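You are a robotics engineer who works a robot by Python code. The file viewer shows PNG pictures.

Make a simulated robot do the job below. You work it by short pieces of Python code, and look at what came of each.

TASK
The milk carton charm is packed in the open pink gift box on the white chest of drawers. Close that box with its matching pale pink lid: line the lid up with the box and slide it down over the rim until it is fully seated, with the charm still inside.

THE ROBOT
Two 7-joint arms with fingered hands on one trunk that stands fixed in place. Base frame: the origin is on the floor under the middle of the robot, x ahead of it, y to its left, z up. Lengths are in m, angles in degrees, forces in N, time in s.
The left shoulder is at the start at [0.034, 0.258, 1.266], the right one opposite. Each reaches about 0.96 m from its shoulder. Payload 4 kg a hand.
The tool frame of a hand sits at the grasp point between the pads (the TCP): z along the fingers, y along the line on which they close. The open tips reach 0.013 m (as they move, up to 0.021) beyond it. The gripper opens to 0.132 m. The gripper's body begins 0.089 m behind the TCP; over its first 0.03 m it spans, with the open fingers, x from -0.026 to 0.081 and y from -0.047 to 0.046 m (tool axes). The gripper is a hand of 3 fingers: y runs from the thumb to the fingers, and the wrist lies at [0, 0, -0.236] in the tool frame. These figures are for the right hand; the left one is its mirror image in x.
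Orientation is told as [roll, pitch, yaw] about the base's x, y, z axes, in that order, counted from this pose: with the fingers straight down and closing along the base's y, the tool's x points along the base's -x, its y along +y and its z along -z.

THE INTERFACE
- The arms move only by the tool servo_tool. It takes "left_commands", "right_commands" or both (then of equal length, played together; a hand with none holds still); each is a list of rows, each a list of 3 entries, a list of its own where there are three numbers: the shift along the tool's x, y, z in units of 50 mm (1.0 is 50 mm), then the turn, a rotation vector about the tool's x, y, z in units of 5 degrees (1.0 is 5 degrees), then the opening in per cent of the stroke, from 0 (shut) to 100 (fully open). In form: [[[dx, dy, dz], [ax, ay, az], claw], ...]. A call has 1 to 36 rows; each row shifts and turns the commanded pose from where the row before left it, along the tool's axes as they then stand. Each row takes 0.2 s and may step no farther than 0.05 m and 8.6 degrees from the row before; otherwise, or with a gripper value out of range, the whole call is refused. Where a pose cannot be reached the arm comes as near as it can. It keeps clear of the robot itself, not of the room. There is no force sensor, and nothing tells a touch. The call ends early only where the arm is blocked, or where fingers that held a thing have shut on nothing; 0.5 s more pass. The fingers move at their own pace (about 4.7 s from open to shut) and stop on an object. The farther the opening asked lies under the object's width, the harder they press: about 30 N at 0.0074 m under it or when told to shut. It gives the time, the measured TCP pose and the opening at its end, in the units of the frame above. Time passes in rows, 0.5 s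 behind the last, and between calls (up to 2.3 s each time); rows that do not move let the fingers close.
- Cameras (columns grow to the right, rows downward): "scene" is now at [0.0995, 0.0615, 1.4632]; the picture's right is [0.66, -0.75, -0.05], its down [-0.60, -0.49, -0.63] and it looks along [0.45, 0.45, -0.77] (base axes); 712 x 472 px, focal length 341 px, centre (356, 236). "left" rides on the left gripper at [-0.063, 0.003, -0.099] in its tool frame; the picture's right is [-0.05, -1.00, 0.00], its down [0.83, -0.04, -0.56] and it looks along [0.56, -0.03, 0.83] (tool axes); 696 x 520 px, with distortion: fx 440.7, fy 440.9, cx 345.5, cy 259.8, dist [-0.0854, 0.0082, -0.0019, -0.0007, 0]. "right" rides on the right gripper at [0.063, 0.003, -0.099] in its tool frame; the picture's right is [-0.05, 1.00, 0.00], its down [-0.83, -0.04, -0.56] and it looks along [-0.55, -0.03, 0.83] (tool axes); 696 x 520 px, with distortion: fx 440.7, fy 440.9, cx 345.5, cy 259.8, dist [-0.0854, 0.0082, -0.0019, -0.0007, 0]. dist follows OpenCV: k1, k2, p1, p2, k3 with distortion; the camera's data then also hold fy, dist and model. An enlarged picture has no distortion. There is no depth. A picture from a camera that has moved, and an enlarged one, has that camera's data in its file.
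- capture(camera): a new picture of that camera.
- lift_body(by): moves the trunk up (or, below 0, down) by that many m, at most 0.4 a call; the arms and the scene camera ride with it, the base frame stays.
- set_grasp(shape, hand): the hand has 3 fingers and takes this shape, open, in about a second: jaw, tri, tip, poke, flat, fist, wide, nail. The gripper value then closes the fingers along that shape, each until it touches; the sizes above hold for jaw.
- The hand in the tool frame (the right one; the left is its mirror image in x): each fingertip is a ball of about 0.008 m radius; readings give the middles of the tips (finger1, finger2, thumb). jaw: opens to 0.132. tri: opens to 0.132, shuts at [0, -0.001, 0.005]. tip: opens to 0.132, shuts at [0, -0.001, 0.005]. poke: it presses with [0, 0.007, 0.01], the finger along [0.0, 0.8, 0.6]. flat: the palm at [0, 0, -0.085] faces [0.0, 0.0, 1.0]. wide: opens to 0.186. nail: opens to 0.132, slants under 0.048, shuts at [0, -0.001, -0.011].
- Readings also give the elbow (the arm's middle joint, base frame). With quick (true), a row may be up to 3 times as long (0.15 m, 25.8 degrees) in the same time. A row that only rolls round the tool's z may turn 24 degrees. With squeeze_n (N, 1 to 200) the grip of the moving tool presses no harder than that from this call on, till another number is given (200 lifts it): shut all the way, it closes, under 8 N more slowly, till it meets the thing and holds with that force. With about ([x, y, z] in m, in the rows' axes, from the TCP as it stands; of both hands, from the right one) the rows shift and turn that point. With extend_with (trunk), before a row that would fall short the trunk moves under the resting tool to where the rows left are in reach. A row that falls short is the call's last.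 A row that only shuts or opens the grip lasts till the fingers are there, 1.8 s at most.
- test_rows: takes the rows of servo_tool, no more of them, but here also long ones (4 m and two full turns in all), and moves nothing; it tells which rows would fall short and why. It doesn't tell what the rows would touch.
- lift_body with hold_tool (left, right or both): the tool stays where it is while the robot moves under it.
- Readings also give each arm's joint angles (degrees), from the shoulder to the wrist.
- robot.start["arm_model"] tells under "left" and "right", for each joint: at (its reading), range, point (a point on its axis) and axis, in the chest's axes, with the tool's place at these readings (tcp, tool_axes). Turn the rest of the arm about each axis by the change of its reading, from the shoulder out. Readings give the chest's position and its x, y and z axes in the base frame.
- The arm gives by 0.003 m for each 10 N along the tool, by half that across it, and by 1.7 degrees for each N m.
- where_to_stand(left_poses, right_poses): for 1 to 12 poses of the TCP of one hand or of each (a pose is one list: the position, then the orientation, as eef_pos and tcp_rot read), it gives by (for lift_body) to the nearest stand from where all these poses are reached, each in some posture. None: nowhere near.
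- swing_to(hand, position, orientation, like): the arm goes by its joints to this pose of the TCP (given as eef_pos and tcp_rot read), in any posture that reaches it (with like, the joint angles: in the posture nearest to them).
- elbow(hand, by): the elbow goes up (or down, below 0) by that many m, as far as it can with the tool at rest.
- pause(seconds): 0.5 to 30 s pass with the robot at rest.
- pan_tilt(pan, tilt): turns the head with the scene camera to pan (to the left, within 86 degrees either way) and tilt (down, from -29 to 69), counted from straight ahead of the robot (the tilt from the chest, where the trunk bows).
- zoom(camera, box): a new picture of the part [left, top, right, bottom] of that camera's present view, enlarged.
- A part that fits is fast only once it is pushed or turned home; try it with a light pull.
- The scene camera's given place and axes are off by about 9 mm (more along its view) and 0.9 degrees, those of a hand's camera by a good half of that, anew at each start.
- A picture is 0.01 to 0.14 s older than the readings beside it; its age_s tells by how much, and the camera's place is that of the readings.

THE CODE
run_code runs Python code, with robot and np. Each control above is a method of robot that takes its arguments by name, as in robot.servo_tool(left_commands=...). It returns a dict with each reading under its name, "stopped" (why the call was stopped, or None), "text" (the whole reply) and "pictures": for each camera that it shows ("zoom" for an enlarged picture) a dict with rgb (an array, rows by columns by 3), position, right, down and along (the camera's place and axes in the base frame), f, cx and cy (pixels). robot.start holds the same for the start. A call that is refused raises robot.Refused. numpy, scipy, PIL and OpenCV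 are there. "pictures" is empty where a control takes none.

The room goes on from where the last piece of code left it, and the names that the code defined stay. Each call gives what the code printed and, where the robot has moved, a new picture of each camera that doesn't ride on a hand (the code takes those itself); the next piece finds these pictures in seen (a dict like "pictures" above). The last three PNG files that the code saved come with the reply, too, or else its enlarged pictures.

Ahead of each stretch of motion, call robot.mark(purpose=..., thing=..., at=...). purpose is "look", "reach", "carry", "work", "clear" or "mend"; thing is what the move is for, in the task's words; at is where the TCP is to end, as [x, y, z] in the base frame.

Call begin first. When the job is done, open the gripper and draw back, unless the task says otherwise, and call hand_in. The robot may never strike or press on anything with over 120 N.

Request:
begin()

```text
The code runs in /workdir/runs/start0.
clock: 0.0
left_eef_pos: [0.4591, 0.5005, 1.0944]
left_tcp_rot: [0.0, 0.0, 0.0]
left_grip_width: 0.1321
left_shape: jaw
left_fingertips: [[-0.0114, 0.0739, 0.0051], [0.0116, 0.0745, 0.0052], [-0.0004, -0.0752, 0.0033]]
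left_joint angles: [-11.4, 106.2, 12.7, 94.4, -74.8, 85.4, -82.1]
left_elbow: [0.0922, 0.5821, 1.3569]
right_eef_pos: [0.565, 0.0282, 1.0939]
right_tcp_rot: [-0.1, 0.1, 0.1]
right_grip_width: 0.1321
right_shape: jaw
right_fingertips: [[0.0117, 0.0748, 0.0052], [-0.0121, 0.0741, 0.005], [-0.0003, -0.075, 0.0041]]
right_joint angles: [92.4, 12.6, -78.4, 88.0, 87.7, -101.1, -15.0]
right_elbow: [0.376, -0.3031, 1.2596]
trunk travel left (down, up): [-0.295, 0.167]
chest position: [-0.0006, 0.0024, 1.2683]
chest axes: [[0.9971, 0.0002, -0.0761], [-0.0004, 1.0, -0.0021], [0.0761, 0.0021, 0.9971]]
head pan, tilt: [41.6, 47.5]
at 0 s; pictures: scene
```

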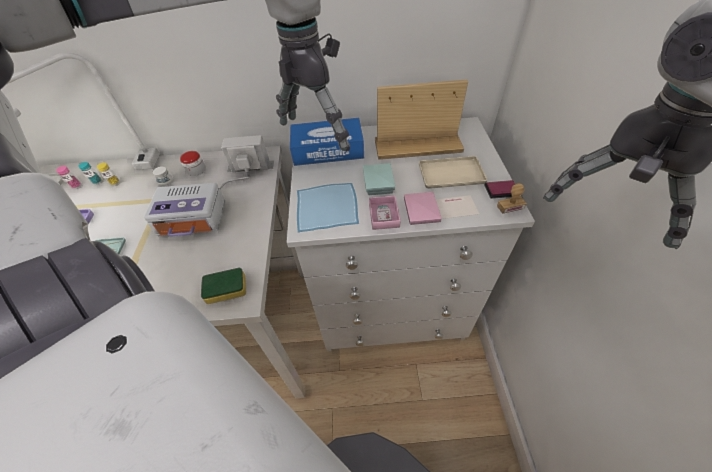

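```python
from PIL import Image
import json
print(robot.start.keys())
print(robot.start['arm_model'])
p=robot.start['pictures']['scene']
print({k:v for k,v in p.items() if k!='rgb'})
z1=robot.zoom(camera='scene',box=[345,150,465,240])
print(z1['text'])
Image.fromarray(z1['pictures']['zoom']['rgb']).save('z1.png')
cl=robot.capture(camera='left'); cr=robot.capture(camera='right')
Image.fromarray(cl['pictures']['left']['rgb']).save('l.png')
Image.fromarray(cr['pictures']['right']['rgb']).save('r.png')
for c in (z1['pictures']['zoom'],cl['pictures']['left'],cr['pictures']['right']): print({k:v for k,v in c.items() if k!='rgb'}, c['rgb'].shape)
```

```text
dict_keys(['stopped', 'text', 'clock', 'left_eef_pos', 'left_tcp_rot', 'left_grip_width', 'left_shape', 'left_fingertips', 'left_joint angles', 'left_elbow', 'right_eef_pos', 'right_tcp_rot', 'right_grip_width', 'right_shape', 'right_fingertips', 'right_joint angles', 'right_elbow', 'trunk travel left (down, up)', 'chest position', 'chest axes', 'head pan, tilt', 'pictures', 'arm_model'])
{'left': {'at': [-11.36, 106.17, 12.7, 94.45, -74.79, 85.37, -82.11], 'range': [[-66.0, 170.0], [-23.0, 147.0], [-147.0, 147.0], [2.0, 144.0], [-164.0, 164.0], [-115.0, 115.0], [-172.0, 172.0]], 'point': [[0.0356, 0.182, 0.0011], [0.0356, 0.2555, 0.0012], [0.0411, 0.3533, 0.0293], [0.0853, 0.5796, 0.0953], [0.2075, 0.5934, 0.1036], [0.4496, 0.4946, 0.1019], [0.4539, 0.4948, 0.047]], 'axis': [[0.0002, -1.0, -0.0021], [0.9811, 0.0006, -0.1936], [-0.0538, -0.9599, -0.2753], [0.0343, 0.2738, -0.9612], [-0.9908, 0.1354, 0.0032], [0.1354, 0.9907, 0.0141], [-0.0788, -0.0034, 0.9969]], 'slides': [False, False, False, False, False, False, False], 'tcp': [0.4682, 0.4955, -0.1337], 'tool_axes': [[-0.9969, -0.0013, -0.0788], [-0.0015, 1.0, 0.0033], [0.0788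, 0.0034, -0.9969]]}, 'right': {'at': [92.4, 12.62, -78.39, 88.03, 87.74, -101.08, -15.04], 'range': [[-66.0, 170.0], [-23.0, 147.0], [-147.0, 147.0], [2.0, 144.0], [-164.0, 164.0], [-115.0, 115.0], [-172.0, 172.0]], 'point': [[0.0357, -0.1873, 0.0003], [0.0357, -0.2609, 0.0001], [0.135, -0.2831, 0.0046], [0.3732, -0.3049, 0.0217], [0.4321, -0.1999, 0.0483], [0.5551, 0.0231, 0.1074], [0.5594, 0.0233, 0.0526]], 'axis': [[0.0002, -1.0, -0.0021], [0.0452, 0.0021, -0.999], [0.9749, -0.2184, 0.0437], [-0.0882, -0.1985, 0.9761], [0.2379, 0.9474, 0.2142], [0.963, -0.2587, 0.0748], [0.0783, 0.0029, -0.9969]], 'slides': [False, False, False, False, False, False, False], 'tcp': [0.5735, 0.0238, -0.1282], 'tool_axes': [[-0.9969, -0.0008, -0.0783], [-0.001, 1.0, 0.0029], [0.0783, 0.0029, -0.9969]]}}
{'position': array([0.0995, 0.0615, 1.4632]), 'right': array([ 0.6623, -0.7477, -0.0489]), 'down': array([-0.601 , -0.4911, -0.6305]), 'along': array([ 0.4474,  0.447 , -0.7746]), 'f': 340.6, 'cx': 356.0, 'cy': 236.0, 'age_s': 0.035}
5.24 times; it has an f, cx and cy of its own
{'position': array([0.0995, 0.0615, 1.4632]), 'right': array([ 0.6623, -0.7477, -0.0489]), 'down': array([-0.601 , -0.4911, -0.6305]), 'along': array([ 0.4474,  0.447 , -0.7746]), 'f': 1786.1, 'cx': 99.0, 'cy': 451.0, 'age_s': 0.035} (472, 712, 3)
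{'position': array([0.5208, 0.504 , 1.1947]), 'right': array([ 5.390e-02, -9.986e-01,  7.000e-04]), 'down': array([-0.8296, -0.0445,  0.5566]), 'along': array([-0.5558, -0.0305, -0.8308]), 'f': 440.7, 'cx': 345.5, 'cy': 259.8, 'fy': 440.9, 'dist': array([-0.0854,  0.0082, -0.0019, -0.0007,  0.    ]), 'model': 'radial', 'age_s': 0.028} (520, 696, 3)
{'position': array([0.5022, 0.0315, 1.1924]), 'right': array([5.160e-02, 9.987e-01, 4.000e-04]), 'down': array([ 0.8319, -0.0432,  0.5532]), 'along': array([ 0.5525, -0.0283, -0.8331]), 'f': 440.7, 'cx': 345.5, 'cy': 259.8, 'fy': 440.9, 'dist': array([-0.0854,  0.0082, -0.0019, -0.0007,  0.    ]), 'model': 'radial', 'age_s': 0.047} (520, 696, 3)
at 0 s; pictures: z1.png, l.png, r.png
```

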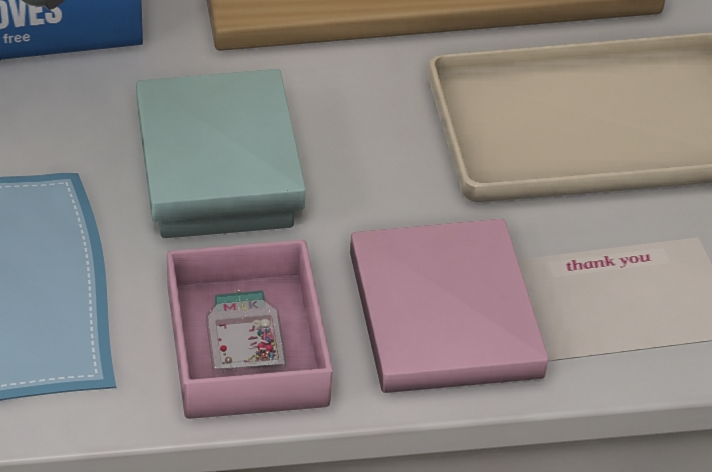

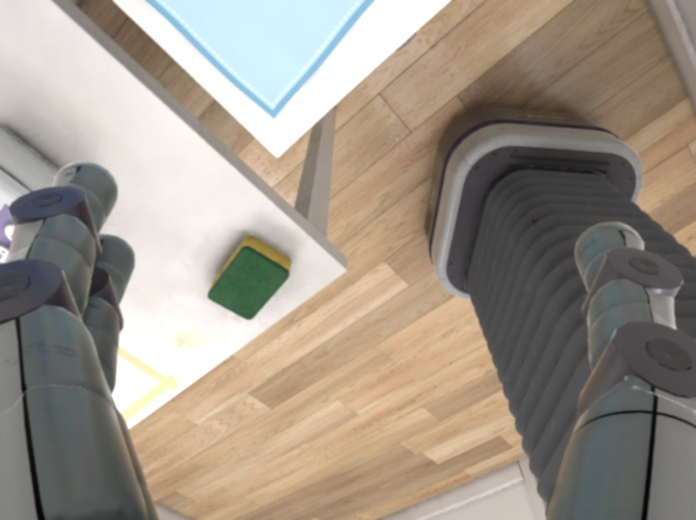

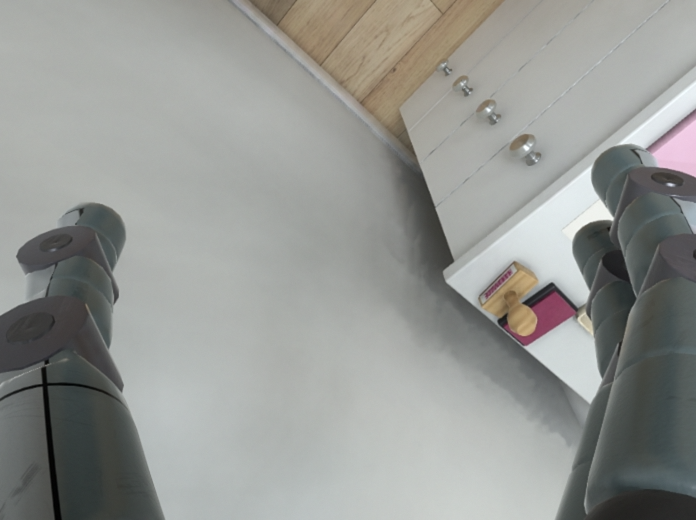

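```python
import cv2
from scipy.spatial.transform import Rotation as Rot
def ray(c,u,v):
    if 'dist' in c and c['dist'] is not None:
        K=np.array([[c['f'],0,c['cx']],[0,c.get('fy',c['f']),c['cy']],[0,0,1.]])
        x,y=cv2.undistortPoints(np.array([[[u,v]]],float),K,np.array(c['dist'],float))[0,0]
    else:
        x=(u-c['cx'])/c['f']; y=(v-c['cy'])/c['f']
    d=np.array(c['right'])*x+np.array(c['down'])*y+np.array(c['along'])
    return np.array(c['position']),d/np.linalg.norm(d)
def onz(c,u,v,z):
    o,d=ray(c,u,v); return o+d*(z-o[2])/d[2]
def tri(*rs):
    A=np.zeros((3,3));b=np.zeros(3)
    for o,d in rs:
        M=np.eye(3)-np.outer(d,d);A+=M;b+=M@o
    P=np.linalg.solve(A,b)
    return P,[float(np.linalg.norm(np.cross(P-o,d))) for o,d in rs]
def proj(c,P):
    P=np.atleast_2d(P)-np.array(c['position'])
    X=np.stack([P@c['right'],P@c['down'],P@c['along']],1)
    if 'dist' in c and c['dist'] is not None:
        K=np.array([[c['f'],0,c['cx']],[0,c.get('fy',c['f']),c['cy']],[0,0,1.]])
        return cv2.projectPoints(X,np.zeros(3),np.zeros(3),K,np.array(c['dist'],float))[0][:,0]
    return np.stack([c['cx']+c['f']*X[:,0]/X[:,2],c['cy']+c['f']*X[:,1]/X[:,2]],1)
np.set_printoptions(precision=4,suppress=True)
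S0=robot.start['pictures']['scene'];L0=cl['pictures']['left'];R0=cr['pictures']['right'];Z1=z1['pictures']['zoom']
za=robot.zoom(camera='scene',box=[260,190,380,270])['pictures']['zoom']
zb=robot.zoom(camera='scene',box=[440,160,560,240])['pictures']['zoom']
zc=robot.zoom(camera='right',box=[420,220,620,370])['pictures']['zoom']
for n,z in (('za',za),('zb',zb),('zc',zc)): Image.fromarray(z['rgb']).save(n+'.png')
print(tri(ray(S0,288,243),ray(L0,277,157)))
print(tri(ray(S0,533,222),ray(R0,443,273)))
```

```text
(array([0.3629, 0.5641, 0.7913]), [0.003848242364330072, 0.0038482423643301303])
(array([0.7724, 0.1229, 0.8218]), [0.004290564939175915, 0.00429056493917607])
at 0 s; pictures: za.png, zb.png, zc.png
```

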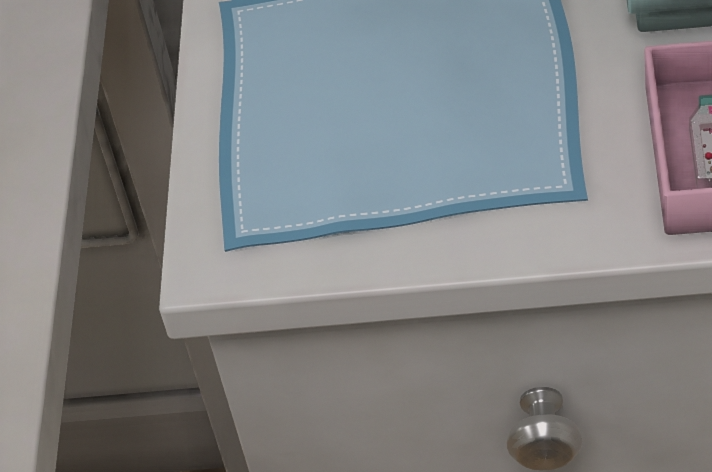

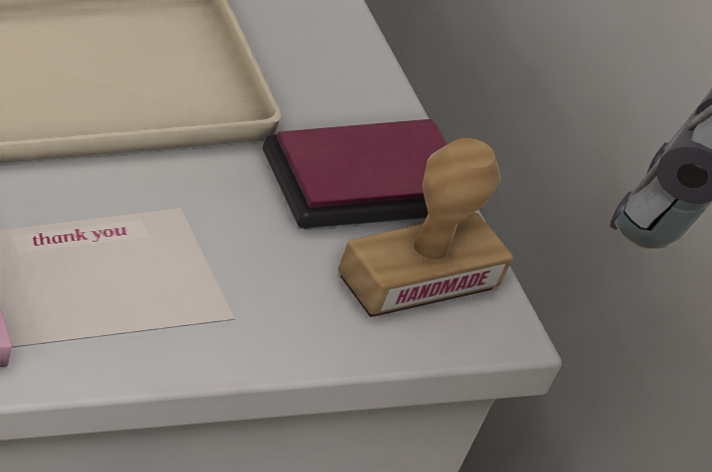

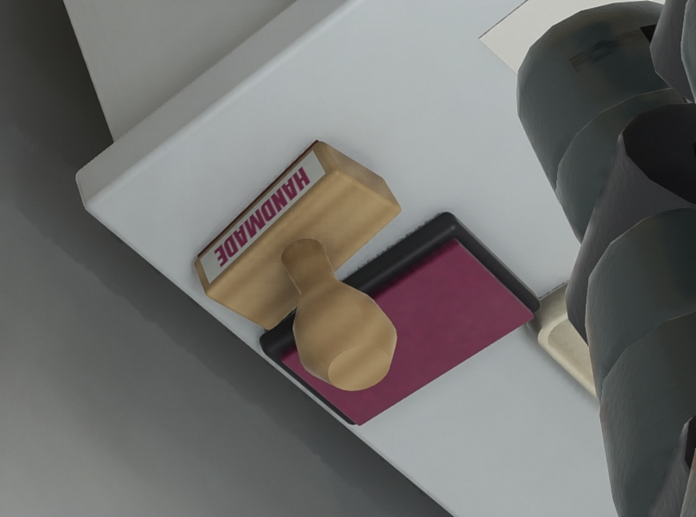

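```python
zd=robot.zoom(camera='left',box=[200,60,360,180])['pictures']['zoom']
Image.fromarray(zd['rgb']).save('zd.png')
print(tri(ray(zb,560,361),ray(zc,86,207)))
print(tri(ray(zb,234,319),ray(zc,479,38)))
print(tri(ray(zb,309,206),ray(zc,456,240)))
print(tri(ray(za,225,250),ray(L0,275,118)))
print(tri(ray(za,161,310),ray(L0,277,157)))
for zt in (0.80,0.81,0.82):
    print(zt)
    print('edge',onz(za,161,310,zt),onz(zb,560,361,zt))
    for nm,bot,top in (('box',[(185,418),(331,405)],[(183,383),(332,370),(307,240),(167,251)]),('lid',[(383,392),(546,377)],[(383,374),(548,360),(506,219),(351,233)])):
        B=[onz(Z1,*q,zt) for q in bot]
        hs=[]
        for b,q in zip(B,top):
            P,_=tri((b,np.array([0,0,1.])),ray(Z1,*q)); hs.append(P[2]-zt)
        T=np.array([onz(Z1,*q,zt+np.mean(hs)) for q in top])
        print(nm,hs,T.mean(0),[ (round(np.linalg.norm(T[i]-T[i-1]),4), round(np.degrees(np.arctan2(*(T[i]-T[i-1])[[1,0]])),1)) for i in range(4)])
```

```text
(array([0.7839, 0.1245, 0.818 ]), [0.0008975550312434583, 0.0008975550312434597])
(array([0.735 , 0.2433, 0.8046]), [0.0003920708951892251, 0.0003920708951891163])
(array([0.8073, 0.2484, 0.8141]), [0.0010681034003666098, 0.0010681034003667662])
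(array([0.4009, 0.5652, 0.7969]), [0.0053492689426770665, 0.005349268942676979])
(array([0.3623, 0.565 , 0.7925]), [0.005253248614690686, 0.0052532486146906875])
0.8
edge [0.357  0.5645 0.8   ] [0.8039 0.127  0.8   ]
box [np.float64(0.025747019882977118), np.float64(0.025438422323447396)] [0.5809 0.4327 0.8256] [(np.float64(0.0892), np.float64(-135.0)), (np.float64(0.071), np.float64(-44.3)), (np.float64(0.0884), np.float64(45.0)), (np.float64(0.071), np.float64(135.1))]
lid [np.float64(0.013067941260468396), np.float64(0.01215398054461303)] [0.6611 0.3693 0.8126] [(np.float64(0.0979), np.float64(-134.5)), (np.float64(0.08), np.float64(-44.5)), (np.float64(0.0986), np.float64(45.1)), (np.float64(0.0807), np.float64(136.0))]
0.81
edge [0.3531 0.5569 0.81  ] [0.7933 0.126  0.81  ]
box [np.float64(0.025358795819602986), np.float64(0.025054851419897273)] [0.5737 0.4271 0.8352] [(np.float64(0.0879), np.float64(-135.0)), (np.float64(0.0699), np.float64(-44.3)), (np.float64(0.0871), np.float64(45.0)), (np.float64(0.07), np.float64(135.1))]
lid [np.float64(0.012870897514080326), np.float64(0.011970717870538383)] [0.6526 0.3646 0.8224] [(np.float64(0.0965), np.float64(-134.5)), (np.float64(0.0788), np.float64(-44.5)), (np.float64(0.0971), np.float64(45.1)), (np.float64(0.0795), np.float64(136.0))]
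0.82
edge [0.3492 0.5493 0.82  ] [0.7826 0.125  0.82  ]
box [np.float64(0.024970571756228743), np.float64(0.024671280516346927)] [0.5664 0.4215 0.8448] [(np.float64(0.0865), np.float64(-135.0)), (np.float64(0.0689), np.float64(-44.3)), (np.float64(0.0858), np.float64(45.0)), (np.float64(0.0689), np.float64(135.1))]
lid [np.float64(0.012673853767692034), np.float64(0.011787455196464292)] [0.6442 0.36   0.8322] [(np.float64(0.095), np.float64(-134.5)), (np.float64(0.0776), np.float64(-44.5)), (np.float64(0.0956), np.float64(45.1)), (np.float64(0.0783), np.float64(136.0))]
at 0 s; pictures: zd.png
```

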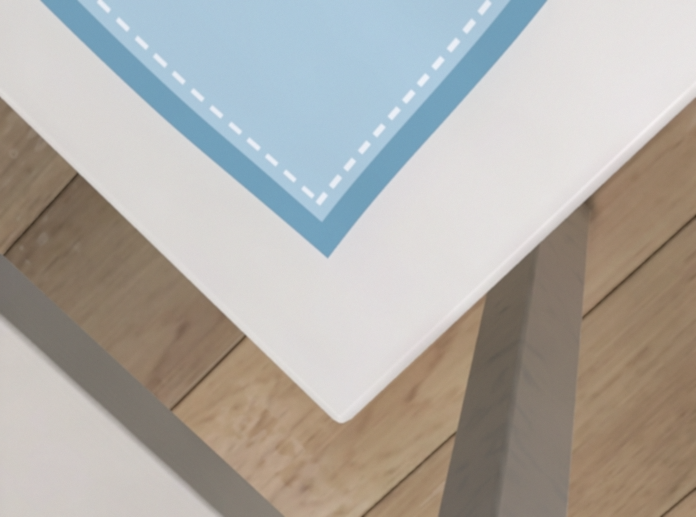

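```python
U=np.array([1,1,0])/2**.5; V=np.array([-1,1,0])/2**.5   # U: to the back of the chest, V: to its left
def uv(P): return np.array([P@U,P@V,P[2]])
zt=0.808
for nm,q,h in (('green bottom',(162,238),0),('green bottom',(294,226),0),('green top',(152,205),.029),('green top',(305,190),.029),('green top',(281,69),.029),('green top',(137,81),.029),
  ('box',(183,383),.0255),('box',(332,370),.0255),('box',(307,240),.0255),('box',(167,251),.0255),('lid',(383,374),.0125),('lid',(548,360),.0125),('lid',(506,219),.0125),('lid',(351,233),.0125),('tray',(470,200),0)):
    print(nm,uv(onz(Z1,*q,zt+h)))
for yaw in (45,-45):
    print(yaw,robot.where_to_stand(left_poses=[[0.654,0.366,0.82,0,0,yaw],[0.575,0.428,0.84,0,0,yaw],[0.654,0.366,0.95,0,0,yaw]])['text'])
    print(yaw,robot.where_to_stand(right_poses=[[0.654,0.366,0.82,0,0,yaw],[0.575,0.428,0.84,0,0,yaw],[0.654,0.366,0.95,0,0,yaw]])['text'])
ze=robot.zoom(camera='scene',box=[230,10,410,160])['pictures']['zoom']
zf=robot.zoom(camera='scene',box=[520,90,712,260])['pictures']['zoom']
zg=robot.zoom(camera='scene',box=[360,180,450,240])['pictures']['zoom']
for n,z in (('ze',ze),('zf',zf),('zg',zg)): Image.fromarray(z['rgb']).save(n+'.png')
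```

```text
green bottom [ 0.7889 -0.0687  0.808 ]
green bottom [ 0.7902 -0.1381  0.808 ]
green top [ 0.7835 -0.0637  0.837 ]
green top [ 0.7857 -0.1421  0.837 ]
green top [ 0.8825 -0.142   0.837 ]
green top [ 0.8819 -0.0634  0.837 ]
box [ 0.665  -0.0688  0.8335]
box [ 0.6659 -0.1389  0.8335]
box [ 0.7532 -0.1389  0.8335]
box [ 0.7531 -0.0687  0.8335]
lid [ 0.6722 -0.1649  0.8205]
lid [ 0.673  -0.2439  0.8205]
lid [ 0.7704 -0.2438  0.8205]
lid [ 0.769  -0.1641  0.8205]
tray [ 0.7994 -0.2323  0.808 ]
45 by: -0.2
45 by: None
-45 by: -0.2
-45 by: None
at 0 s; pictures: scene, ze.png, zf.png, zg.png
```

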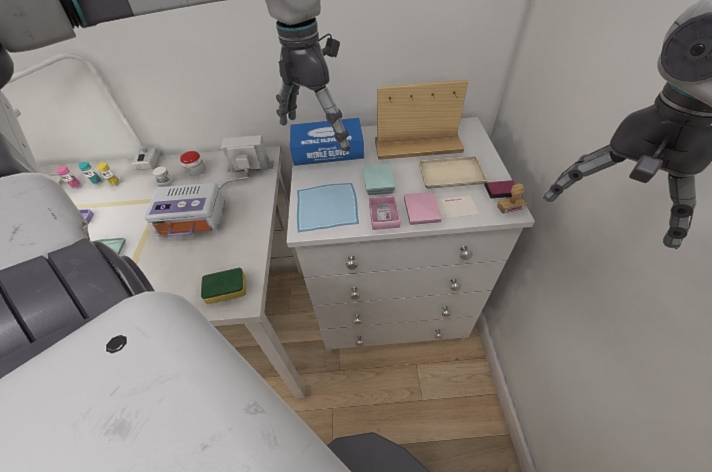

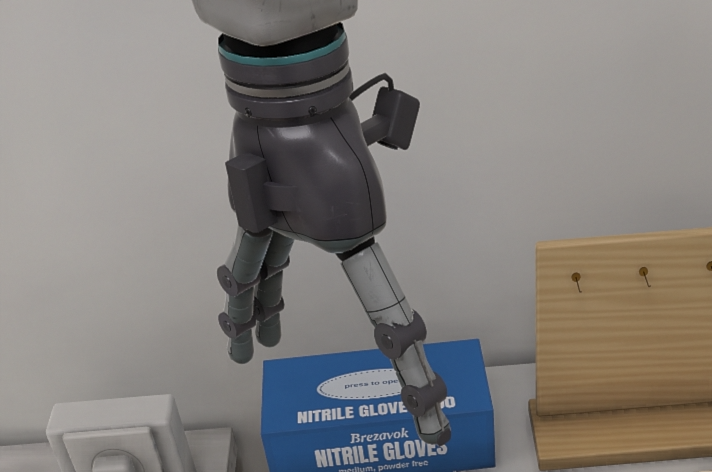

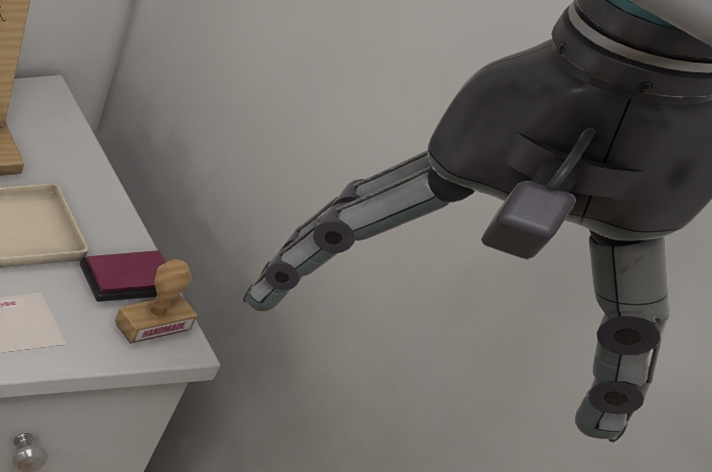

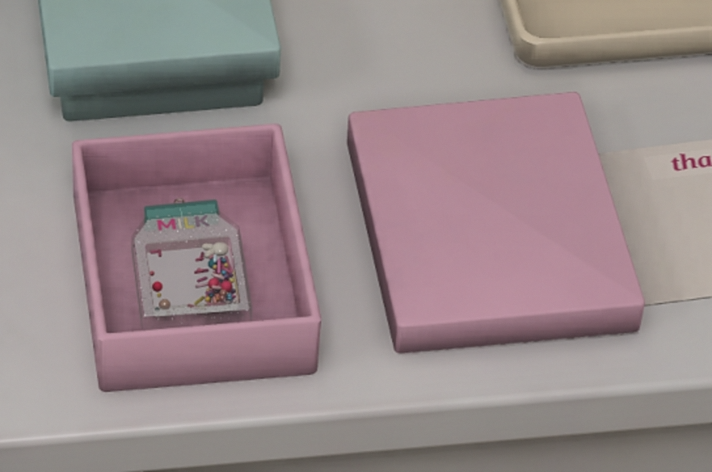

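```python
for q in ((478,322),(500,400),(521,470)): print('wall base',uv(onz(S0,*q,0)))
print('r elbow',uv(np.array(robot.start['right_elbow'])),'r tcp',uv(np.array(robot.start['right_eef_pos'])))
R_0=np.diag([-1.,1,-1])
def Rof(rpy): return Rot.from_euler('xyz',rpy,degrees=True).as_matrix()@R_0
def mkrows(p0,R0_,way):
    rows=[];p=np.array(p0,float);R=R0_
    for (q,Rq,g) in way:
        d=R.T@(np.array(q)-p)/0.05
        a=Rot.from_matrix(R.T@Rq).as_rotvec(degrees=True)/5
        rows.append([d.tolist(),a.tolist(),float(g)]);p=np.array(q,float);R=Rq
    return rows
p0=robot.start['left_eef_pos'];Rs=Rof(robot.start['left_tcp_rot'])
R45=Rof([0,0,45])
t=robot.test_rows(left_commands=mkrows(p0,Rs,[([0.654,0.366,1.0],R45,80),([0.654,0.366,0.95],R45,80),([0.654,0.366,0.9],R45,80),([0.654,0.366,0.86],R45,80),([0.654,0.366,0.82],R45,80)]))
print(t['text'])
for z in (0.81,0.82,0.83):
    print(z,robot.where_to_stand(left_poses=[[0.654,0.366,z,0,0,45]])['text'])
```

```text
wall base [ 0.7534 -0.5464  0.    ]
wall base [ 0.4269 -0.5387  0.    ]
wall base [ 0.2002 -0.5377  0.    ]
r elbow [ 0.0515 -0.4802  1.2596] r tcp [ 0.4195 -0.3796  1.0939]
left hand would fall short: row 3, 4, 5 (row 3: joint 1, 2 at its end (1 is at the shoulder); short by 0.036 m and 0.0 degrees; another posture of the arm reaches the last pose; with extend_with the robot looks for a place from which the rows are in reach)
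left fingertips at the last pose, as now bent (base frame): [[0.609, 0.426, 0.817], [0.592, 0.409, 0.817], [0.706, 0.312, 0.818]]
0.81 by: -0.2
0.82 by: -0.2
0.83 by: -0.2
at 0 s; pictures: scene
```

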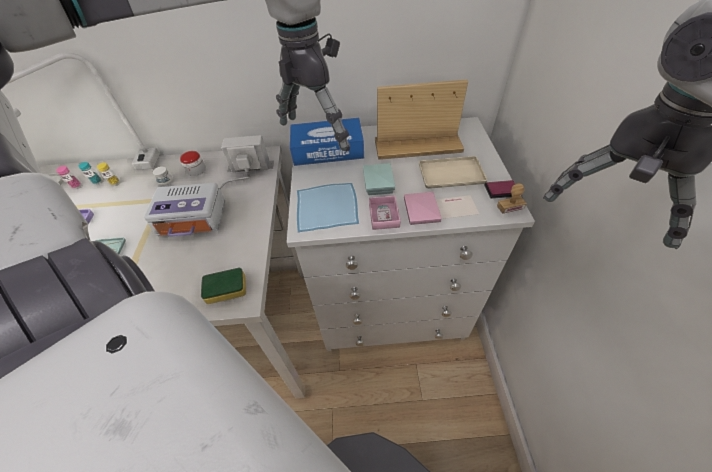

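```python
from scipy.optimize import least_squares
AM=robot.start['arm_model']
def fk(side,q,cp,ca):
    m=AM[side];R=np.eye(3);t=np.zeros(3);pts=[]
    for i in range(7):
        a=np.array(m['axis'][i]);p=np.array(m['point'][i])
        pts.append(R@p+t)
        Ri=Rot.from_rotvec(a/np.linalg.norm(a)*np.radians(q[i]-m['at'][i])).as_matrix()
        t=t+R@(p-Ri@p);R=R@Ri
    C=np.array(ca).T
    return np.array(cp)+C@(R@np.array(m['tcp'])+t),C@R@np.array(m['tool_axes']).T,np.array(cp)+np.array(pts)@C.T
def ik(side,P,R,q0,cp,ca,w=1e-4):
    rg=np.array(AM[side]['range'])
    def f(q):
        p,r,_=fk(side,q,cp,ca)
        return np.r_[(p-P)*10,Rot.from_matrix(R.T@r).as_rotvec(),w*(q-q0)]
    s=least_squares(f,np.clip(q0,rg[:,0]+1,rg[:,1]-1),bounds=(rg[:,0],rg[:,1]))
    return s.x,np.linalg.norm(s.fun[:3])/10
cp=np.array(robot.start['chest position']);ca=robot.start['chest axes']
for dz in (0,-.1,-.15,-.2):
    q=np.array(robot.start['left_joint angles']);c=cp+[0,0,dz]
    a=np.array(p0)+[0,0,dz]
    for s in np.linspace(0,1,12):
        q,e=ik('left',a+(np.array([0.654,0.366,0.82])-a)*s,Rof([0,0,45*s]),q,c,ca)
    print(dz,q.round(0),round(e,4),fk('left',q,c,ca)[2][3])
```

```text
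0 [-66. 147.  11.  75. -24.  23. -54.] 0.0243 [0.3162 0.4381 1.3349]
-0.1 [-66. 147.  25.  61. -42.  55. -42.] 0.0021 [0.3193 0.4318 1.2386]
-0.15 [-63. 147.  29.  59. -45.  63. -41.] 0.0 [0.3147 0.4327 1.2027]
-0.2 [-58. 146.  28.  60. -44.  68. -41.] 0.0 [0.305  0.4346 1.1767]
at 0 s; pictures: none, as the robot has not moved
```

```python
def ik2(side,P,R,q0,cp,ca,j,val):
    rg=np.array(AM[side]['range'])
    def f(q):
        p,r,_=fk(side,q,cp,ca)
        return np.r_[(p-P)*10,Rot.from_matrix(R.T@r).as_rotvec(),0.01*(q[j]-val)]
    s=least_squares(f,np.clip(q0,rg[:,0]+1,rg[:,1]-1),bounds=(rg[:,0],rg[:,1]))
    return s.x,np.linalg.norm(s.fun[:6])/10
for dz in (0,-.1,-.2):
  for P in ([0.654,0.366,0.82],[0.575,0.428,0.83],[0.654,0.42,0.98]):
    print(dz,P)
    for j3 in (-60,-30,0,30,60,90):
        best=None
        for q0 in ([60,20,j3,60,0,80,0],[60,20,j3,60,-90,80,-40],[60,20,j3,60,90,80,-40]):
            q,e=ik2('left',np.array(P),R45,np.array(q0,float),cp+[0,0,dz],ca,2,j3)
            if q[5]>0 and (best is None or e<best[1]): best=(q,e)
        if best: print('   ',best[0].round(0),round(best[1],4),fk('left',best[0],cp+[0,0,dz],ca)[2][3])
```

```text
0 [0.654, 0.366, 0.82]
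    [  64.   36.  -60.   45. -115.   80.  -40.] 0.0 [0.2938 0.4346 1.1316]
    [  53.   29.  -30.   48. -139.   89.  -45.] 0.0 [0.2821 0.4098 1.0868]
    [  46.   18.   -2.   53. -164.   96.  -54.] 0.0016 [0.2745 0.3643 1.048 ]
    [ 47.  -0.  30.  60. 160.  98. -71.] 0.0 [0.2852 0.2723 1.0349]
    [ 57. -15.  60.  65. 129.  90. -85.] 0.0 [0.3121 0.1936 1.0782]
    [ 74. -22.  90.  68. 105.  76. -93.] 0.0 [0.3424 0.1627 1.1533]
0 [0.575, 0.428, 0.83]
    [  56.   54.  -60.   67. -109.   80.  -37.] 0.0 [0.2195 0.5166 1.1423]
    [  41.   46.  -30.   68. -127.   90.  -42.] 0.0 [0.2055 0.4897 1.0831]
    [  32.   29.   -0.   72. -154.  102.  -54.] 0.0 [0.2012 0.4222 1.0178]
    [ 35.   2.  32.  80. 164. 107. -79.] 0.0014 [0.2315 0.2847 0.9887]
    [ 50. -18.  60.  85. 133.  97. -98.] 0.0 [0.2825 0.1813 1.0445]
    [  72.  -23.   89.   85.  110.   83. -108.] 0.0051 [0.3351 0.1544 1.1417]
0 [0.654, 0.42, 0.98]
    [  75.   45.  -60.   53. -110.   95.  -41.] 0.0 [0.285  0.4793 1.197 ]
    [  63.   38.  -30.   55. -134.  104.  -46.] 0.0 [0.2869 0.4536 1.1455]
    [  55.   24.   -0.   60. -164.  113.  -58.] 0.0 [0.2964 0.3968 1.0968]
    [ 56.   3.  31.  69. 155. 115. -78.] 0.0014 [0.319  0.2918 1.0805]
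    [ 70. -14.  60.  74. 120. 104. -95.] 0.0 [0.3473 0.2014 1.1415]
    [  89.  -20.   90.   76.   94.   87. -100.] 0.0 [0.363  0.1692 1.2374]
-0.1 [0.654, 0.366, 0.82]
    [  70.   41.  -60.   55. -112.   90.  -36.] 0.0 [0.2918 0.4595 1.0676]
    [  58.   33.  -30.   57. -136.  100.  -42.] 0.0 [0.2865 0.4301 1.0132]
    [  50.   20.   -1.   62. -164.  108.  -53.] 0.001 [0.2862 0.3716 0.9655]
    [ 51.  -2.  30.  70. 155. 110. -74.] 0.0 [0.302  0.2599 0.9541]
    [ 64. -20.  60.  75. 122.  99. -90.] 0.0 [0.3275 0.1683 1.0154]
    [ 83. -23.  90.  72.  98.  86. -95.] 0.0056 [0.3542 0.1544 1.1054]
-0.1 [0.575, 0.428, 0.83]
    [  64.   59.  -60.   74. -106.   89.  -34.] 0.0 [0.2164 0.5334 1.0796]
    [  47.   50.  -30.   75. -123.  100.  -39.] 0.0 [0.2123 0.5079 1.0165]
    [  37.   32.   -0.   79. -151.  114.  -51.] 0.0 [0.2193 0.4377 0.9426]
    [ 41.  -5.  36.  92. 151. 115. -87.] 0.0068 [0.2606 0.2471 0.9107]
    [  58.  -21.   60.   93.  123.  105. -104.] 0.0 [0.3093 0.1624 0.9876]
    [  82.  -23.   89.   88.   99.   92. -110.] 0.012 [0.353  0.1544 1.0992]
-0.1 [0.654, 0.42, 0.98]
    [  84.   45.  -60.   53. -110.  104.  -41.] 0.0 [0.293  0.4792 1.1378]
    [  72.   38.  -30.   55. -134.  114.  -46.] 0.0 [0.303  0.4536 1.0876]
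    [  62.   33.  -10.   64. -147.  115.  -51.] 0.0123 [0.2955 0.4381 1.04  ]
    [ 69. -10.  43.  78. 128. 115. -92.] 0.0109 [0.35   0.2217 1.0407]
    [ 80. -15.  60.  75. 112. 110. -97.] 0.0 [0.3636 0.1982 1.0972]
    [  99.  -20.   90.   76.   86.   93. -100.] 0.0 [0.363  0.1692 1.1954]
-0.2 [0.654, 0.366, 0.82]
    [  78.   43.  -60.   58. -110.   99.  -35.] 0.0 [0.2973 0.4677 1.0072]
    [  65.   34.  -30.   60. -134.  110.  -40.] 0.0 [0.301  0.4371 0.9503]
    [  56.   25.   -6.   67. -155.  115.  -49.] 0.0076 [0.2975 0.3973 0.8991]
    [ 60. -11.  37.  79. 137. 115. -84.] 0.0069 [0.3272 0.2105 0.8969]
    [ 73. -22.  60.  79. 114. 106. -94.] 0.0 [0.3446 0.1577 0.9641]
    [ 93. -23.  90.  73.  90.  94. -95.] 0.0087 [0.3599 0.1544 1.0612]
-0.2 [0.575, 0.428, 0.83]
    [  74.   60.  -60.   76. -103.   99.  -33.] 0.0 [0.2216 0.5386 1.0139]
    [  57.   51.  -30.   77. -120.  110.  -37.] 0.0 [0.229  0.5136 0.9509]
    [  45.   43.   -8.   83. -134.  115.  -43.] 0.0095 [0.2225 0.4855 0.8949]
    [  57.  -18.   45.  100.  124.  115. -103.] 0.0119 [0.312  0.1755 0.8852]
    [  69.  -23.   60.   97.  112.  111. -109.] 0.0 [0.3358 0.1531 0.9443]
    [  94.  -23.   90.   89.   88.   97. -111.] 0.0143 [0.36   0.1544 1.0675]
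-0.2 [0.654, 0.42, 0.98]
    [  95.   42.  -60.   47. -111.  112.  -44.] 0.0 [0.3061 0.4639 1.0856]
    [  83.   41.  -37.   55. -125.  115.  -44.] 0.0098 [0.3036 0.4665 1.0409]
    [  73.   39.  -18.   64. -134.  115.  -46.] 0.0236 [0.2969 0.4642 0.9944]
    [ 82. -14.  48.  77. 112. 115. -97.] 0.0153 [0.3671 0.1977 1.0174]
    [ 91. -14.  61.  70. 104. 115. -98.] 0.0007 [0.372  0.2055 1.0631]
    [109. -18.  90.  70.  78.  99. -98.] 0.0 [0.357  0.1844 1.1515]
at 0 s; pictures: none, as the robot has not moved
```

```python
def W(u,v,z): return U*u+V*v+np.array([0,0,z])
P1=W(0.74,-0.16,0.94)
q1,e=ik2('left',P1,R45,np.array([75,45,-60,53,-110,95,-41.]),cp,ca,2,-55)
print(P1,q1,e)
qs=np.array(robot.start['left_joint angles'])
for s in np.linspace(0,1,9):
    p,r,pts=fk('left',qs+(q1-qs)*s,cp,ca);print(uv(p),r[:,2],pts[3])
print('glove box',uv(onz(S0,293,166,zt)),uv(onz(S0,363,158,zt)),'stand',uv(onz(S0,378,159,zt)),uv(onz(S0,463,152,zt)))
```

```text
[0.6364 0.4101 0.94  ] [  67.6799   46.2255  -55.       58.5171 -113.197    92.9725  -38.9325] 2.488748981201995e-14
[0.6745 0.0299 1.0982] [ 0.0017  0.0021 -1.    ] [0.0916 0.5822 1.3557]
[0.7079 0.0681 1.0777] [ 0.0378 -0.0304 -0.9988] [0.0713 0.5933 1.3166]
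[0.7284 0.0884 1.0443] [ 0.0548 -0.0723 -0.9959] [0.0657 0.5976 1.2734]
[0.7394 0.0863 1.0045] [ 0.0555 -0.1163 -0.9917] [0.0753 0.5948 1.231 ]
[0.7439 0.0617 0.9663] [ 0.0428 -0.1522 -0.9874] [0.099  0.5851 1.1942]
[0.7441 0.0184 0.9367] [ 0.0215 -0.168  -0.9856] [0.1343 0.5688 1.1672]
[ 0.7421 -0.0375  0.9208] [-0.0005 -0.1523 -0.9884] [0.1775 0.5464 1.153 ]
[ 0.74   -0.0989  0.9214] [-0.0118 -0.0972 -0.9952] [0.2243 0.5183 1.1537]
[ 0.74 -0.16  0.94] [ 0.  0. -1.] [0.2698 0.4855 1.1694]
glove box [0.9404 0.1464 0.808 ] [ 0.9526 -0.0669  0.808 ] stand [ 0.9422 -0.1117  0.808 ] [ 0.944  -0.3704  0.808 ]
at 0 s; pictures: none, as the robot has not moved
```

```python
robot.mark(purpose='reach',thing='pale pink lid',at=P1.tolist())
r=robot.swing_to(hand='left',position=P1.tolist(),orientation=[0,0,45],like=q1.tolist())
print(r['text'])
L1=robot.capture(camera='left')['pictures']['left'];r1=r
Image.fromarray(L1['rgb']).save('l.png')
```

```text
clock: 3.6
left_eef_pos: [0.6382, 0.4106, 0.9386]
left_tcp_rot: [-0.1, 0.1, 44.9]
left_grip_width: 0.1321
left_shape: jaw
left_fingertips: [[-0.0114, 0.0739, 0.0051], [0.0116, 0.0745, 0.0052], [-0.0004, -0.0752, 0.0033]]
left_joint angles: [67.8, 46.8, -55.4, 59.4, -112.7, 92.9, -38.5]
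left_elbow: [0.2667, 0.4876, 1.171]
right_eef_pos: [0.5651, 0.0282, 1.0939]
right_tcp_rot: [-0.2, 0.1, 0.1]
right_grip_width: 0.1321
right_shape: jaw
right_fingertips: [[0.0117, 0.0748, 0.0052], [-0.0121, 0.0741, 0.005], [-0.0003, -0.075, 0.0041]]
right_joint angles: [92.2, 12.5, -78.1, 88.1, 87.5, -101.4, -14.9]
right_elbow: [0.3731, -0.303, 1.2634]
trunk travel left (down, up): [-0.295, 0.167]
chest position: [0.0005, 0.0014, 1.2686]
chest axes: [[0.997, -0.0002, -0.0769], [0.0, 1.0, -0.0017], [0.0769, 0.0017, 0.997]]
head pan, tilt: [41.6, 47.5]
at 4 s; pictures: scene, l.png
```

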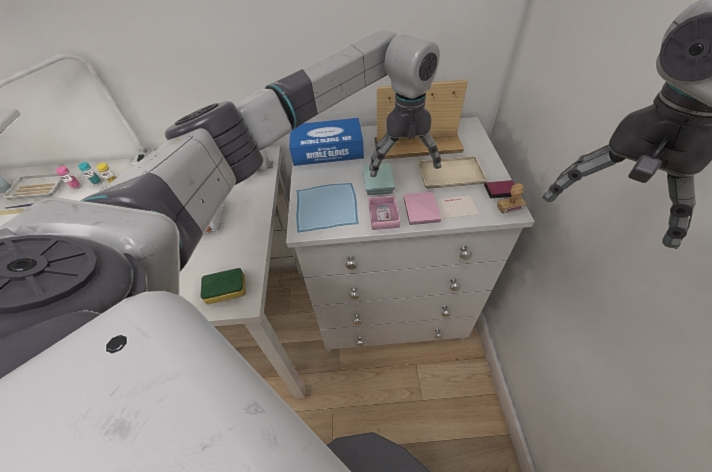

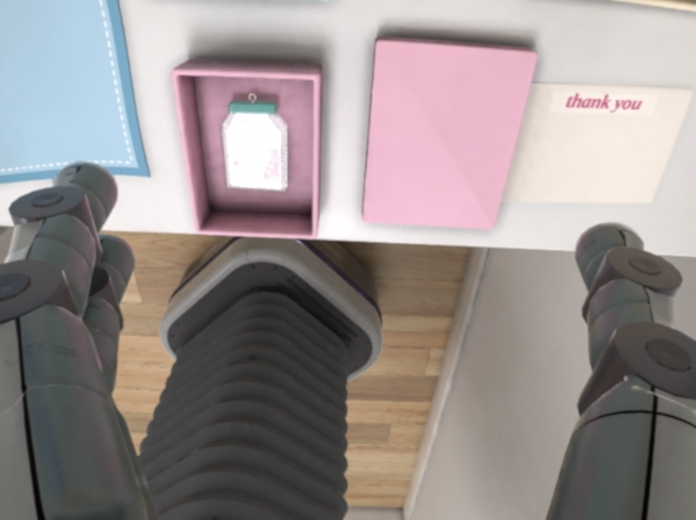

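```python
def zm(cam,box,name=None):
    z=robot.zoom(camera=cam,box=box)['pictures']['zoom']
    if name: Image.fromarray(z['rgb']).save(name+'.png')
    return z
L1b=zm('left',[120,50,380,245],'a')
L1l=zm('left',[310,25,590,240],'b')
S1=zm('scene',[345,150,480,240],'c')
L1c=zm('left',[480,60,696,220]);L1d=zm('left',[0,50,200,200])
for c in (L1b,L1l,S1):print({k:v for k,v in c.items() if k!='rgb'})
```

```text
{'position': array([0.6792, 0.4578, 1.0367]), 'right': array([ 0.7419, -0.6706,  0.0006]), 'down': array([-0.5569, -0.6154,  0.5579]), 'along': array([-0.3737, -0.4142, -0.8299]), 'f': 1121.3, 'cx': 601.7, 'cy': 554.8, 'age_s': 0.048}
{'position': array([0.6792, 0.4578, 1.0367]), 'right': array([ 0.7419, -0.6706,  0.0006]), 'down': array([-0.5569, -0.6154,  0.5579]), 'along': array([-0.3737, -0.4142, -0.8299]), 'f': 1004.1, 'cx': 95.3, 'cy': 562.2, 'age_s': 0.048}
{'position': array([0.1008, 0.0608, 1.4633]), 'right': array([ 0.6619, -0.7479, -0.0498]), 'down': array([-0.6017, -0.4906, -0.6303]), 'along': array([ 0.447 ,  0.4471, -0.7748]), 'f': 1786.1, 'cx': 59.7, 'cy': 451.0, 'age_s': 0.055}
at 4 s; pictures: a.png, b.png, c.png
```

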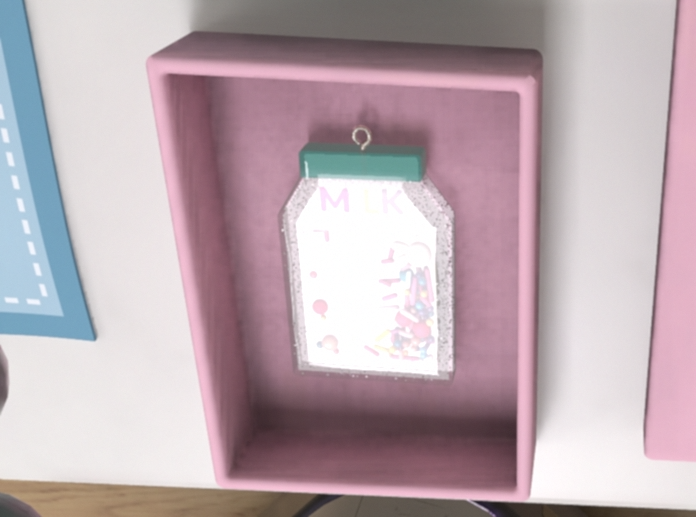

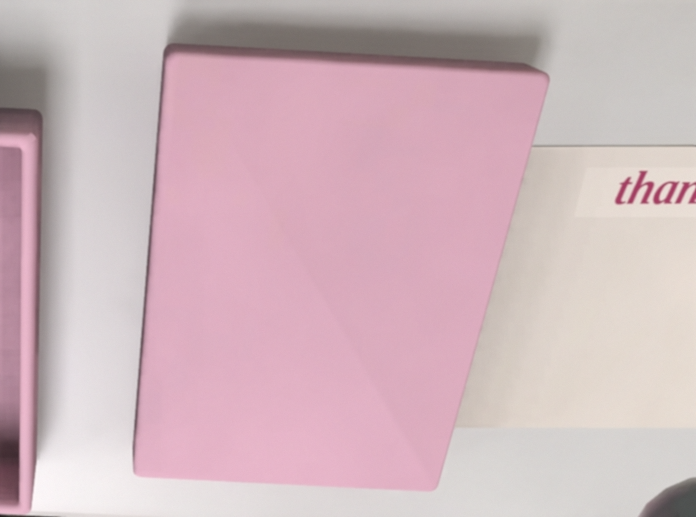

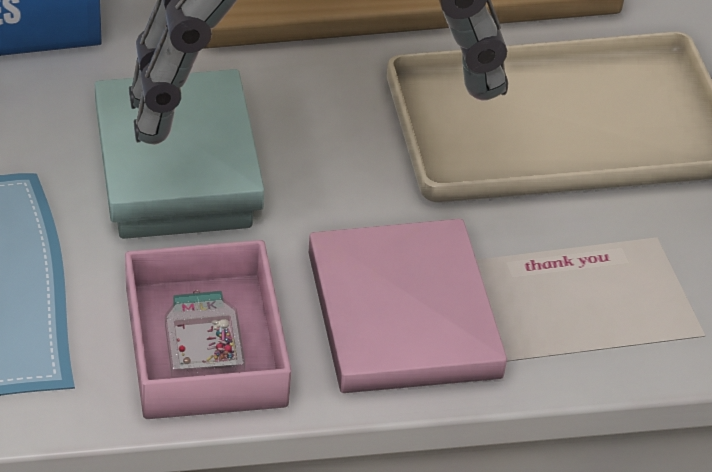

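```python
def tips(r,side='left'):
    return np.array(r[side+'_eef_pos'])+np.array(r[side+'_fingertips'])@Rof(r[side+'_tcp_rot']).T
def crop(c,x,y,h,s,marks=[],circ=[]):
    im=c['rgb'];M=np.array([[s,0,-(x-h)*s],[0,s,-(y-h)*s]],float)
    o=cv2.warpAffine(im,M,(int(2*h*s),int(2*h*s)),flags=cv2.INTER_CUBIC)
    for (a,b,rr) in circ: cv2.circle(o,(int(round((a-x+h)*s)),int(round((b-y+h)*s))),int(round(rr*s)),(255,0,0),1,cv2.LINE_AA)
    return o
def tipview(c,T,h,s):
    out=[]
    for t in T:
        q=proj(c,t)[0];o=crop(c,round(q[0]),round(q[1]),h,s)
        d=t-c['position'];d/=np.linalg.norm(d);a=np.cross(d,[0,0,1.]);a/=np.linalg.norm(a);b=np.cross(d,a)
        ring=proj(c,np.array([t+0.008*(a*np.cos(k)+b*np.sin(k)) for k in np.linspace(0,6.283,40)]))
        cv2.polylines(o,[((ring-np.round(q)+h)*s*16).astype(np.int32)],True,(255,0,0),1,cv2.LINE_AA,4)
        out.append(o);print(q)
    return np.hstack(out)
im=np.vstack([tipview(L1,tips(r1),60,2.5),tipview(S1,tips(r1),50,3),tipview(ze,tips(robot.start),50,3)])
Image.fromarray(im).save('a.png')
Image.fromarray(L1c['rgb']).save('b.png')
```

```text
[ 71.97   189.6225]
[ 92.3028 261.637 ]
[614.1293 253.3854]
[160.8789  91.2981]
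[164.4169 124.639 ]
[492.6838  77.804 ]
[282.3076 336.9343]
[254.66   353.0026]
[442.3467 430.1528]
at 4 s; pictures: a.png, b.png
```

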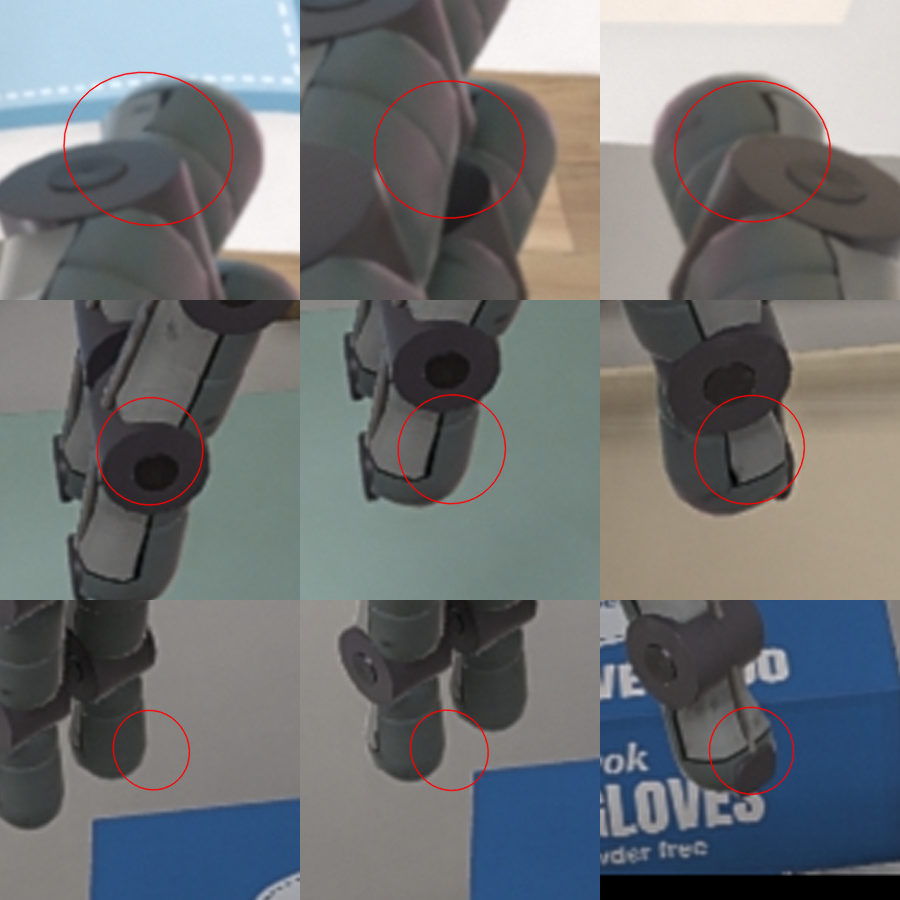

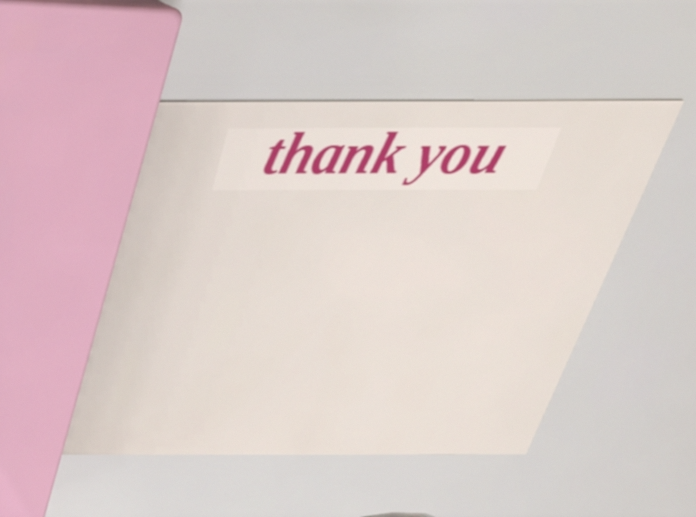

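```python
def corr(c,e):
    B=np.stack([c['right'],c['down'],c['along']],1)
    u_,_,vt=np.linalg.svd(B);B=u_@vt
    B2=B@Rot.from_rotvec(e[3:]).as_matrix()
    d=dict(c);d['position']=c['position']+B@e[:3];d['right'],d['down'],d['along']=B2.T
    return d
def corner(o,su,sv,top,zt):
    cu,cv,yaw,l,w,h=o
    a=U*np.cos(yaw)+V*np.sin(yaw);b=-U*np.sin(yaw)+V*np.cos(yaw)
    return W(cu,cv,zt+h*top)+a*su*l/2+b*sv*w/2
obs=[] # (camkey,pic,pointspec,px,sigma)
T1=tips(r1);T0=tips(robot.start)
for t,q in zip(T1,[(85,191.8),(104.3,261.8),(607,251.5)]): obs.append(('L',L1,('fix',t),q,2.5))
obs+= [('S',S1,('fix',T1[1]),(153.5,124.5),2.5),('S',S1,('fix',T1[2]),(484,80),2.5),
       ('S',ze,('fix',T0[0]),(269,333.5),2.5),('S',ze,('fix',T0[1]),(241.5,350.5),2.5),('S',ze,('fix',T0[2]),(436,430.5),3.5)]
for (su,sv,tp,q) in [(1,1,1,(146,58)),(1,-1,1,(542,78)),(-1,-1,1,(531,501)),(-1,1,1,(217,488)),(1,1,0,(190,31)),(1,-1,0,(543,50))]: obs.append(('L',L1b,('box',su,sv,tp),q,2.5))
for (su,sv,tp,q) in [(1,1,1,(165,52)),(1,-1,1,(551,73)),(-1,-1,1,(438,491)),(-1,1,1,(134,477)),(1,1,0,(164,43)),(1,-1,0,(531,63))]: obs.append(('L',L1l,('lid',su,sv,tp),q,2.5))
for (su,sv,tp,q) in [(1,1,1,(72,141)),(1,-1,1,(282,123)),(-1,-1,1,(322,321)),(-1,1,1,(93,338)),(-1,1,0,(100,392)),(-1,-1,0,(318,373))]: obs.append(('S',zg,('box',su,sv,tp),q,2))
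for (su,sv,tp,q) in [(1,1,1,(349,111)),(1,-1,1,(580,91)),(-1,-1,1,(644,304)),(-1,1,1,(395,326)),(-1,1,0,(395,353)),(-1,-1,0,(641,331))]: obs.append(('S',zg,('lid',su,sv,tp),q,2))
obs+=[('L',L1c,('tab',0),(684,100),2),('S',S1,('tab',0),(657,238),1.5),('L',L1c,('tab',1),(526,454),2),('S',S1,('tab',1),(704,336),1.5),
      ('L',L1b,('tab',2),(96,340),2),('S',S1,('tab',2),(75,388),1.5),('L',zd,('tab',3),(328,258),2.5),('S',za,('tab',3),(225,250),1.5)]
def unpack(x): return dict(S=x[0:6],L=x[6:12],zt=x[12],box=x[13:19],lid=x[19:25],tab=x[25:33].reshape(-1,2))
def pt(m,s):
    if s[0]=='fix': return s[1]
    if s[0]=='tab': return np.r_[m['tab'][s[1]],m['zt']+0.0005]
    return corner(m[s[0]],*s[1:],m['zt'])
def res(x):
    m=unpack(x);o=[m['S']/np.r_[.005,.005,.008,[np.radians(.55)]*3],m['L']/np.r_[.003,.003,.004,[np.radians(.3)]*3]]
    for k,c,s,q,sg in obs: o.append((proj(corr(c,m[k]),pt(m,s))[0]-q)/sg)
    return np.concatenate(o)
x0=np.r_[np.zeros(12),.808,.709,-.104,0,.088,.07,.026,.721,-.204,0,.097,.079,.013,.78,.29,.735,.243,.5,.46,.4,.565]
def solve(x0):
    s=least_squares(res,x0,x_scale=0.01);m=unpack(s.x);sd=unpack(np.sqrt(np.diag(np.linalg.inv(s.jac.T@s.jac))))
    for k in m:
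        if k!='tab':print(k,m[k],'+-',sd[k])
    print('rms',np.sqrt(np.mean(s.fun**2)),np.abs(s.fun).max());return s,m
sol,M=solve(x0)
```

```text
S [0.0013 0.0002 0.0113 0.0035 0.0057 0.0033] +- [0.0029 0.003  0.0027 0.0037 0.0035 0.0025]
L [-0.0003 -0.0001 -0.0047 -0.0026 -0.004  -0.0015] +- [0.0008 0.0006 0.0006 0.0034 0.0036 0.0027]
zt 0.7996978309851966 +- 0.0009213982078992006
box [ 0.7194 -0.1109 -0.0014  0.0895  0.0705  0.025 ] +- [0.0006 0.0005 0.0043 0.0005 0.0004 0.0005]
lid [ 0.7298 -0.2111  0.0026  0.0985  0.0795  0.0136] +- [0.0007 0.0006 0.0042 0.0005 0.0004 0.0005]
rms 0.5551716466077304 2.2495762539362474
at 4 s; pictures: none, as the robot has not moved
```

```python
def cur(r): return np.array(r['left_eef_pos']),Rof(r['left_tcp_rot'])
def path(r,ctrl,Rt,g,n):
    p,R=cur(r);pts=[p]+[np.array(c) for c in ctrl];way=[]
    rv=Rot.from_matrix(R.T@Rt).as_rotvec() if Rt is not None else np.zeros(3)
    for i in range(1,n+1):
        s=i/n;s=0.5-0.5*np.cos(np.pi*s)
        b=list(pts)
        while len(b)>1:b=[b[k]*(1-s)+b[k+1]*s for k in range(len(b)-1)]
        way.append((b[0],R@Rot.from_rotvec(rv*s).as_matrix(),g))
    return mkrows(p,R,way)
def show(r):
    print(r['stopped'],'t',r['clock'],'uvz',uv(np.array(r['left_eef_pos'])),r['left_tcp_rot'],'w',r['left_grip_width'],r['left_joint angles'],r['chest position'])
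    print(' tips',r['left_fingertips'],[uv(t).round(4).tolist() for t in tips(r)])
P2=W(0.7298,-0.2111,0.852)
rows=path(r,[W(0.7298,-0.2111,0.91),P2],R45,67.5,10)
print(robot.test_rows(left_commands=rows)['text'])
robot.mark(purpose='reach',thing='pale pink lid',at=P2.tolist())
r=r2=robot.servo_tool(left_commands=rows);show(r)
L2=robot.capture(camera='left')['pictures']['left'];Image.fromarray(L2['rgb']).save('a.png')
S2=zm('scene',[350,155,470,235],'b')
```

```text
every row is in reach
left fingertips at the last pose, as now bent (base frame): [[0.619, 0.427, 0.848], [0.602, 0.41, 0.848], [0.716, 0.314, 0.849]]
None t 6.6 uvz [ 0.7281 -0.2102  0.853 ] [-0.2, 0.1, 44.9] w 0.0876 [65.4, 36.8, -58.0, 47.9, -115.8, 84.3, -39.2] [0.0007, 0.001, 1.2686]
 tips [[-0.0116, 0.0514, 0.0052], [0.0115, 0.0525, 0.0051], [0.0002, -0.0537, 0.0037]] [[0.7398, -0.1589, 0.8476], [0.7167, -0.1577, 0.8477], [0.7278, -0.2639, 0.8495]]
at 7 s; pictures: scene, a.png, b.png
```

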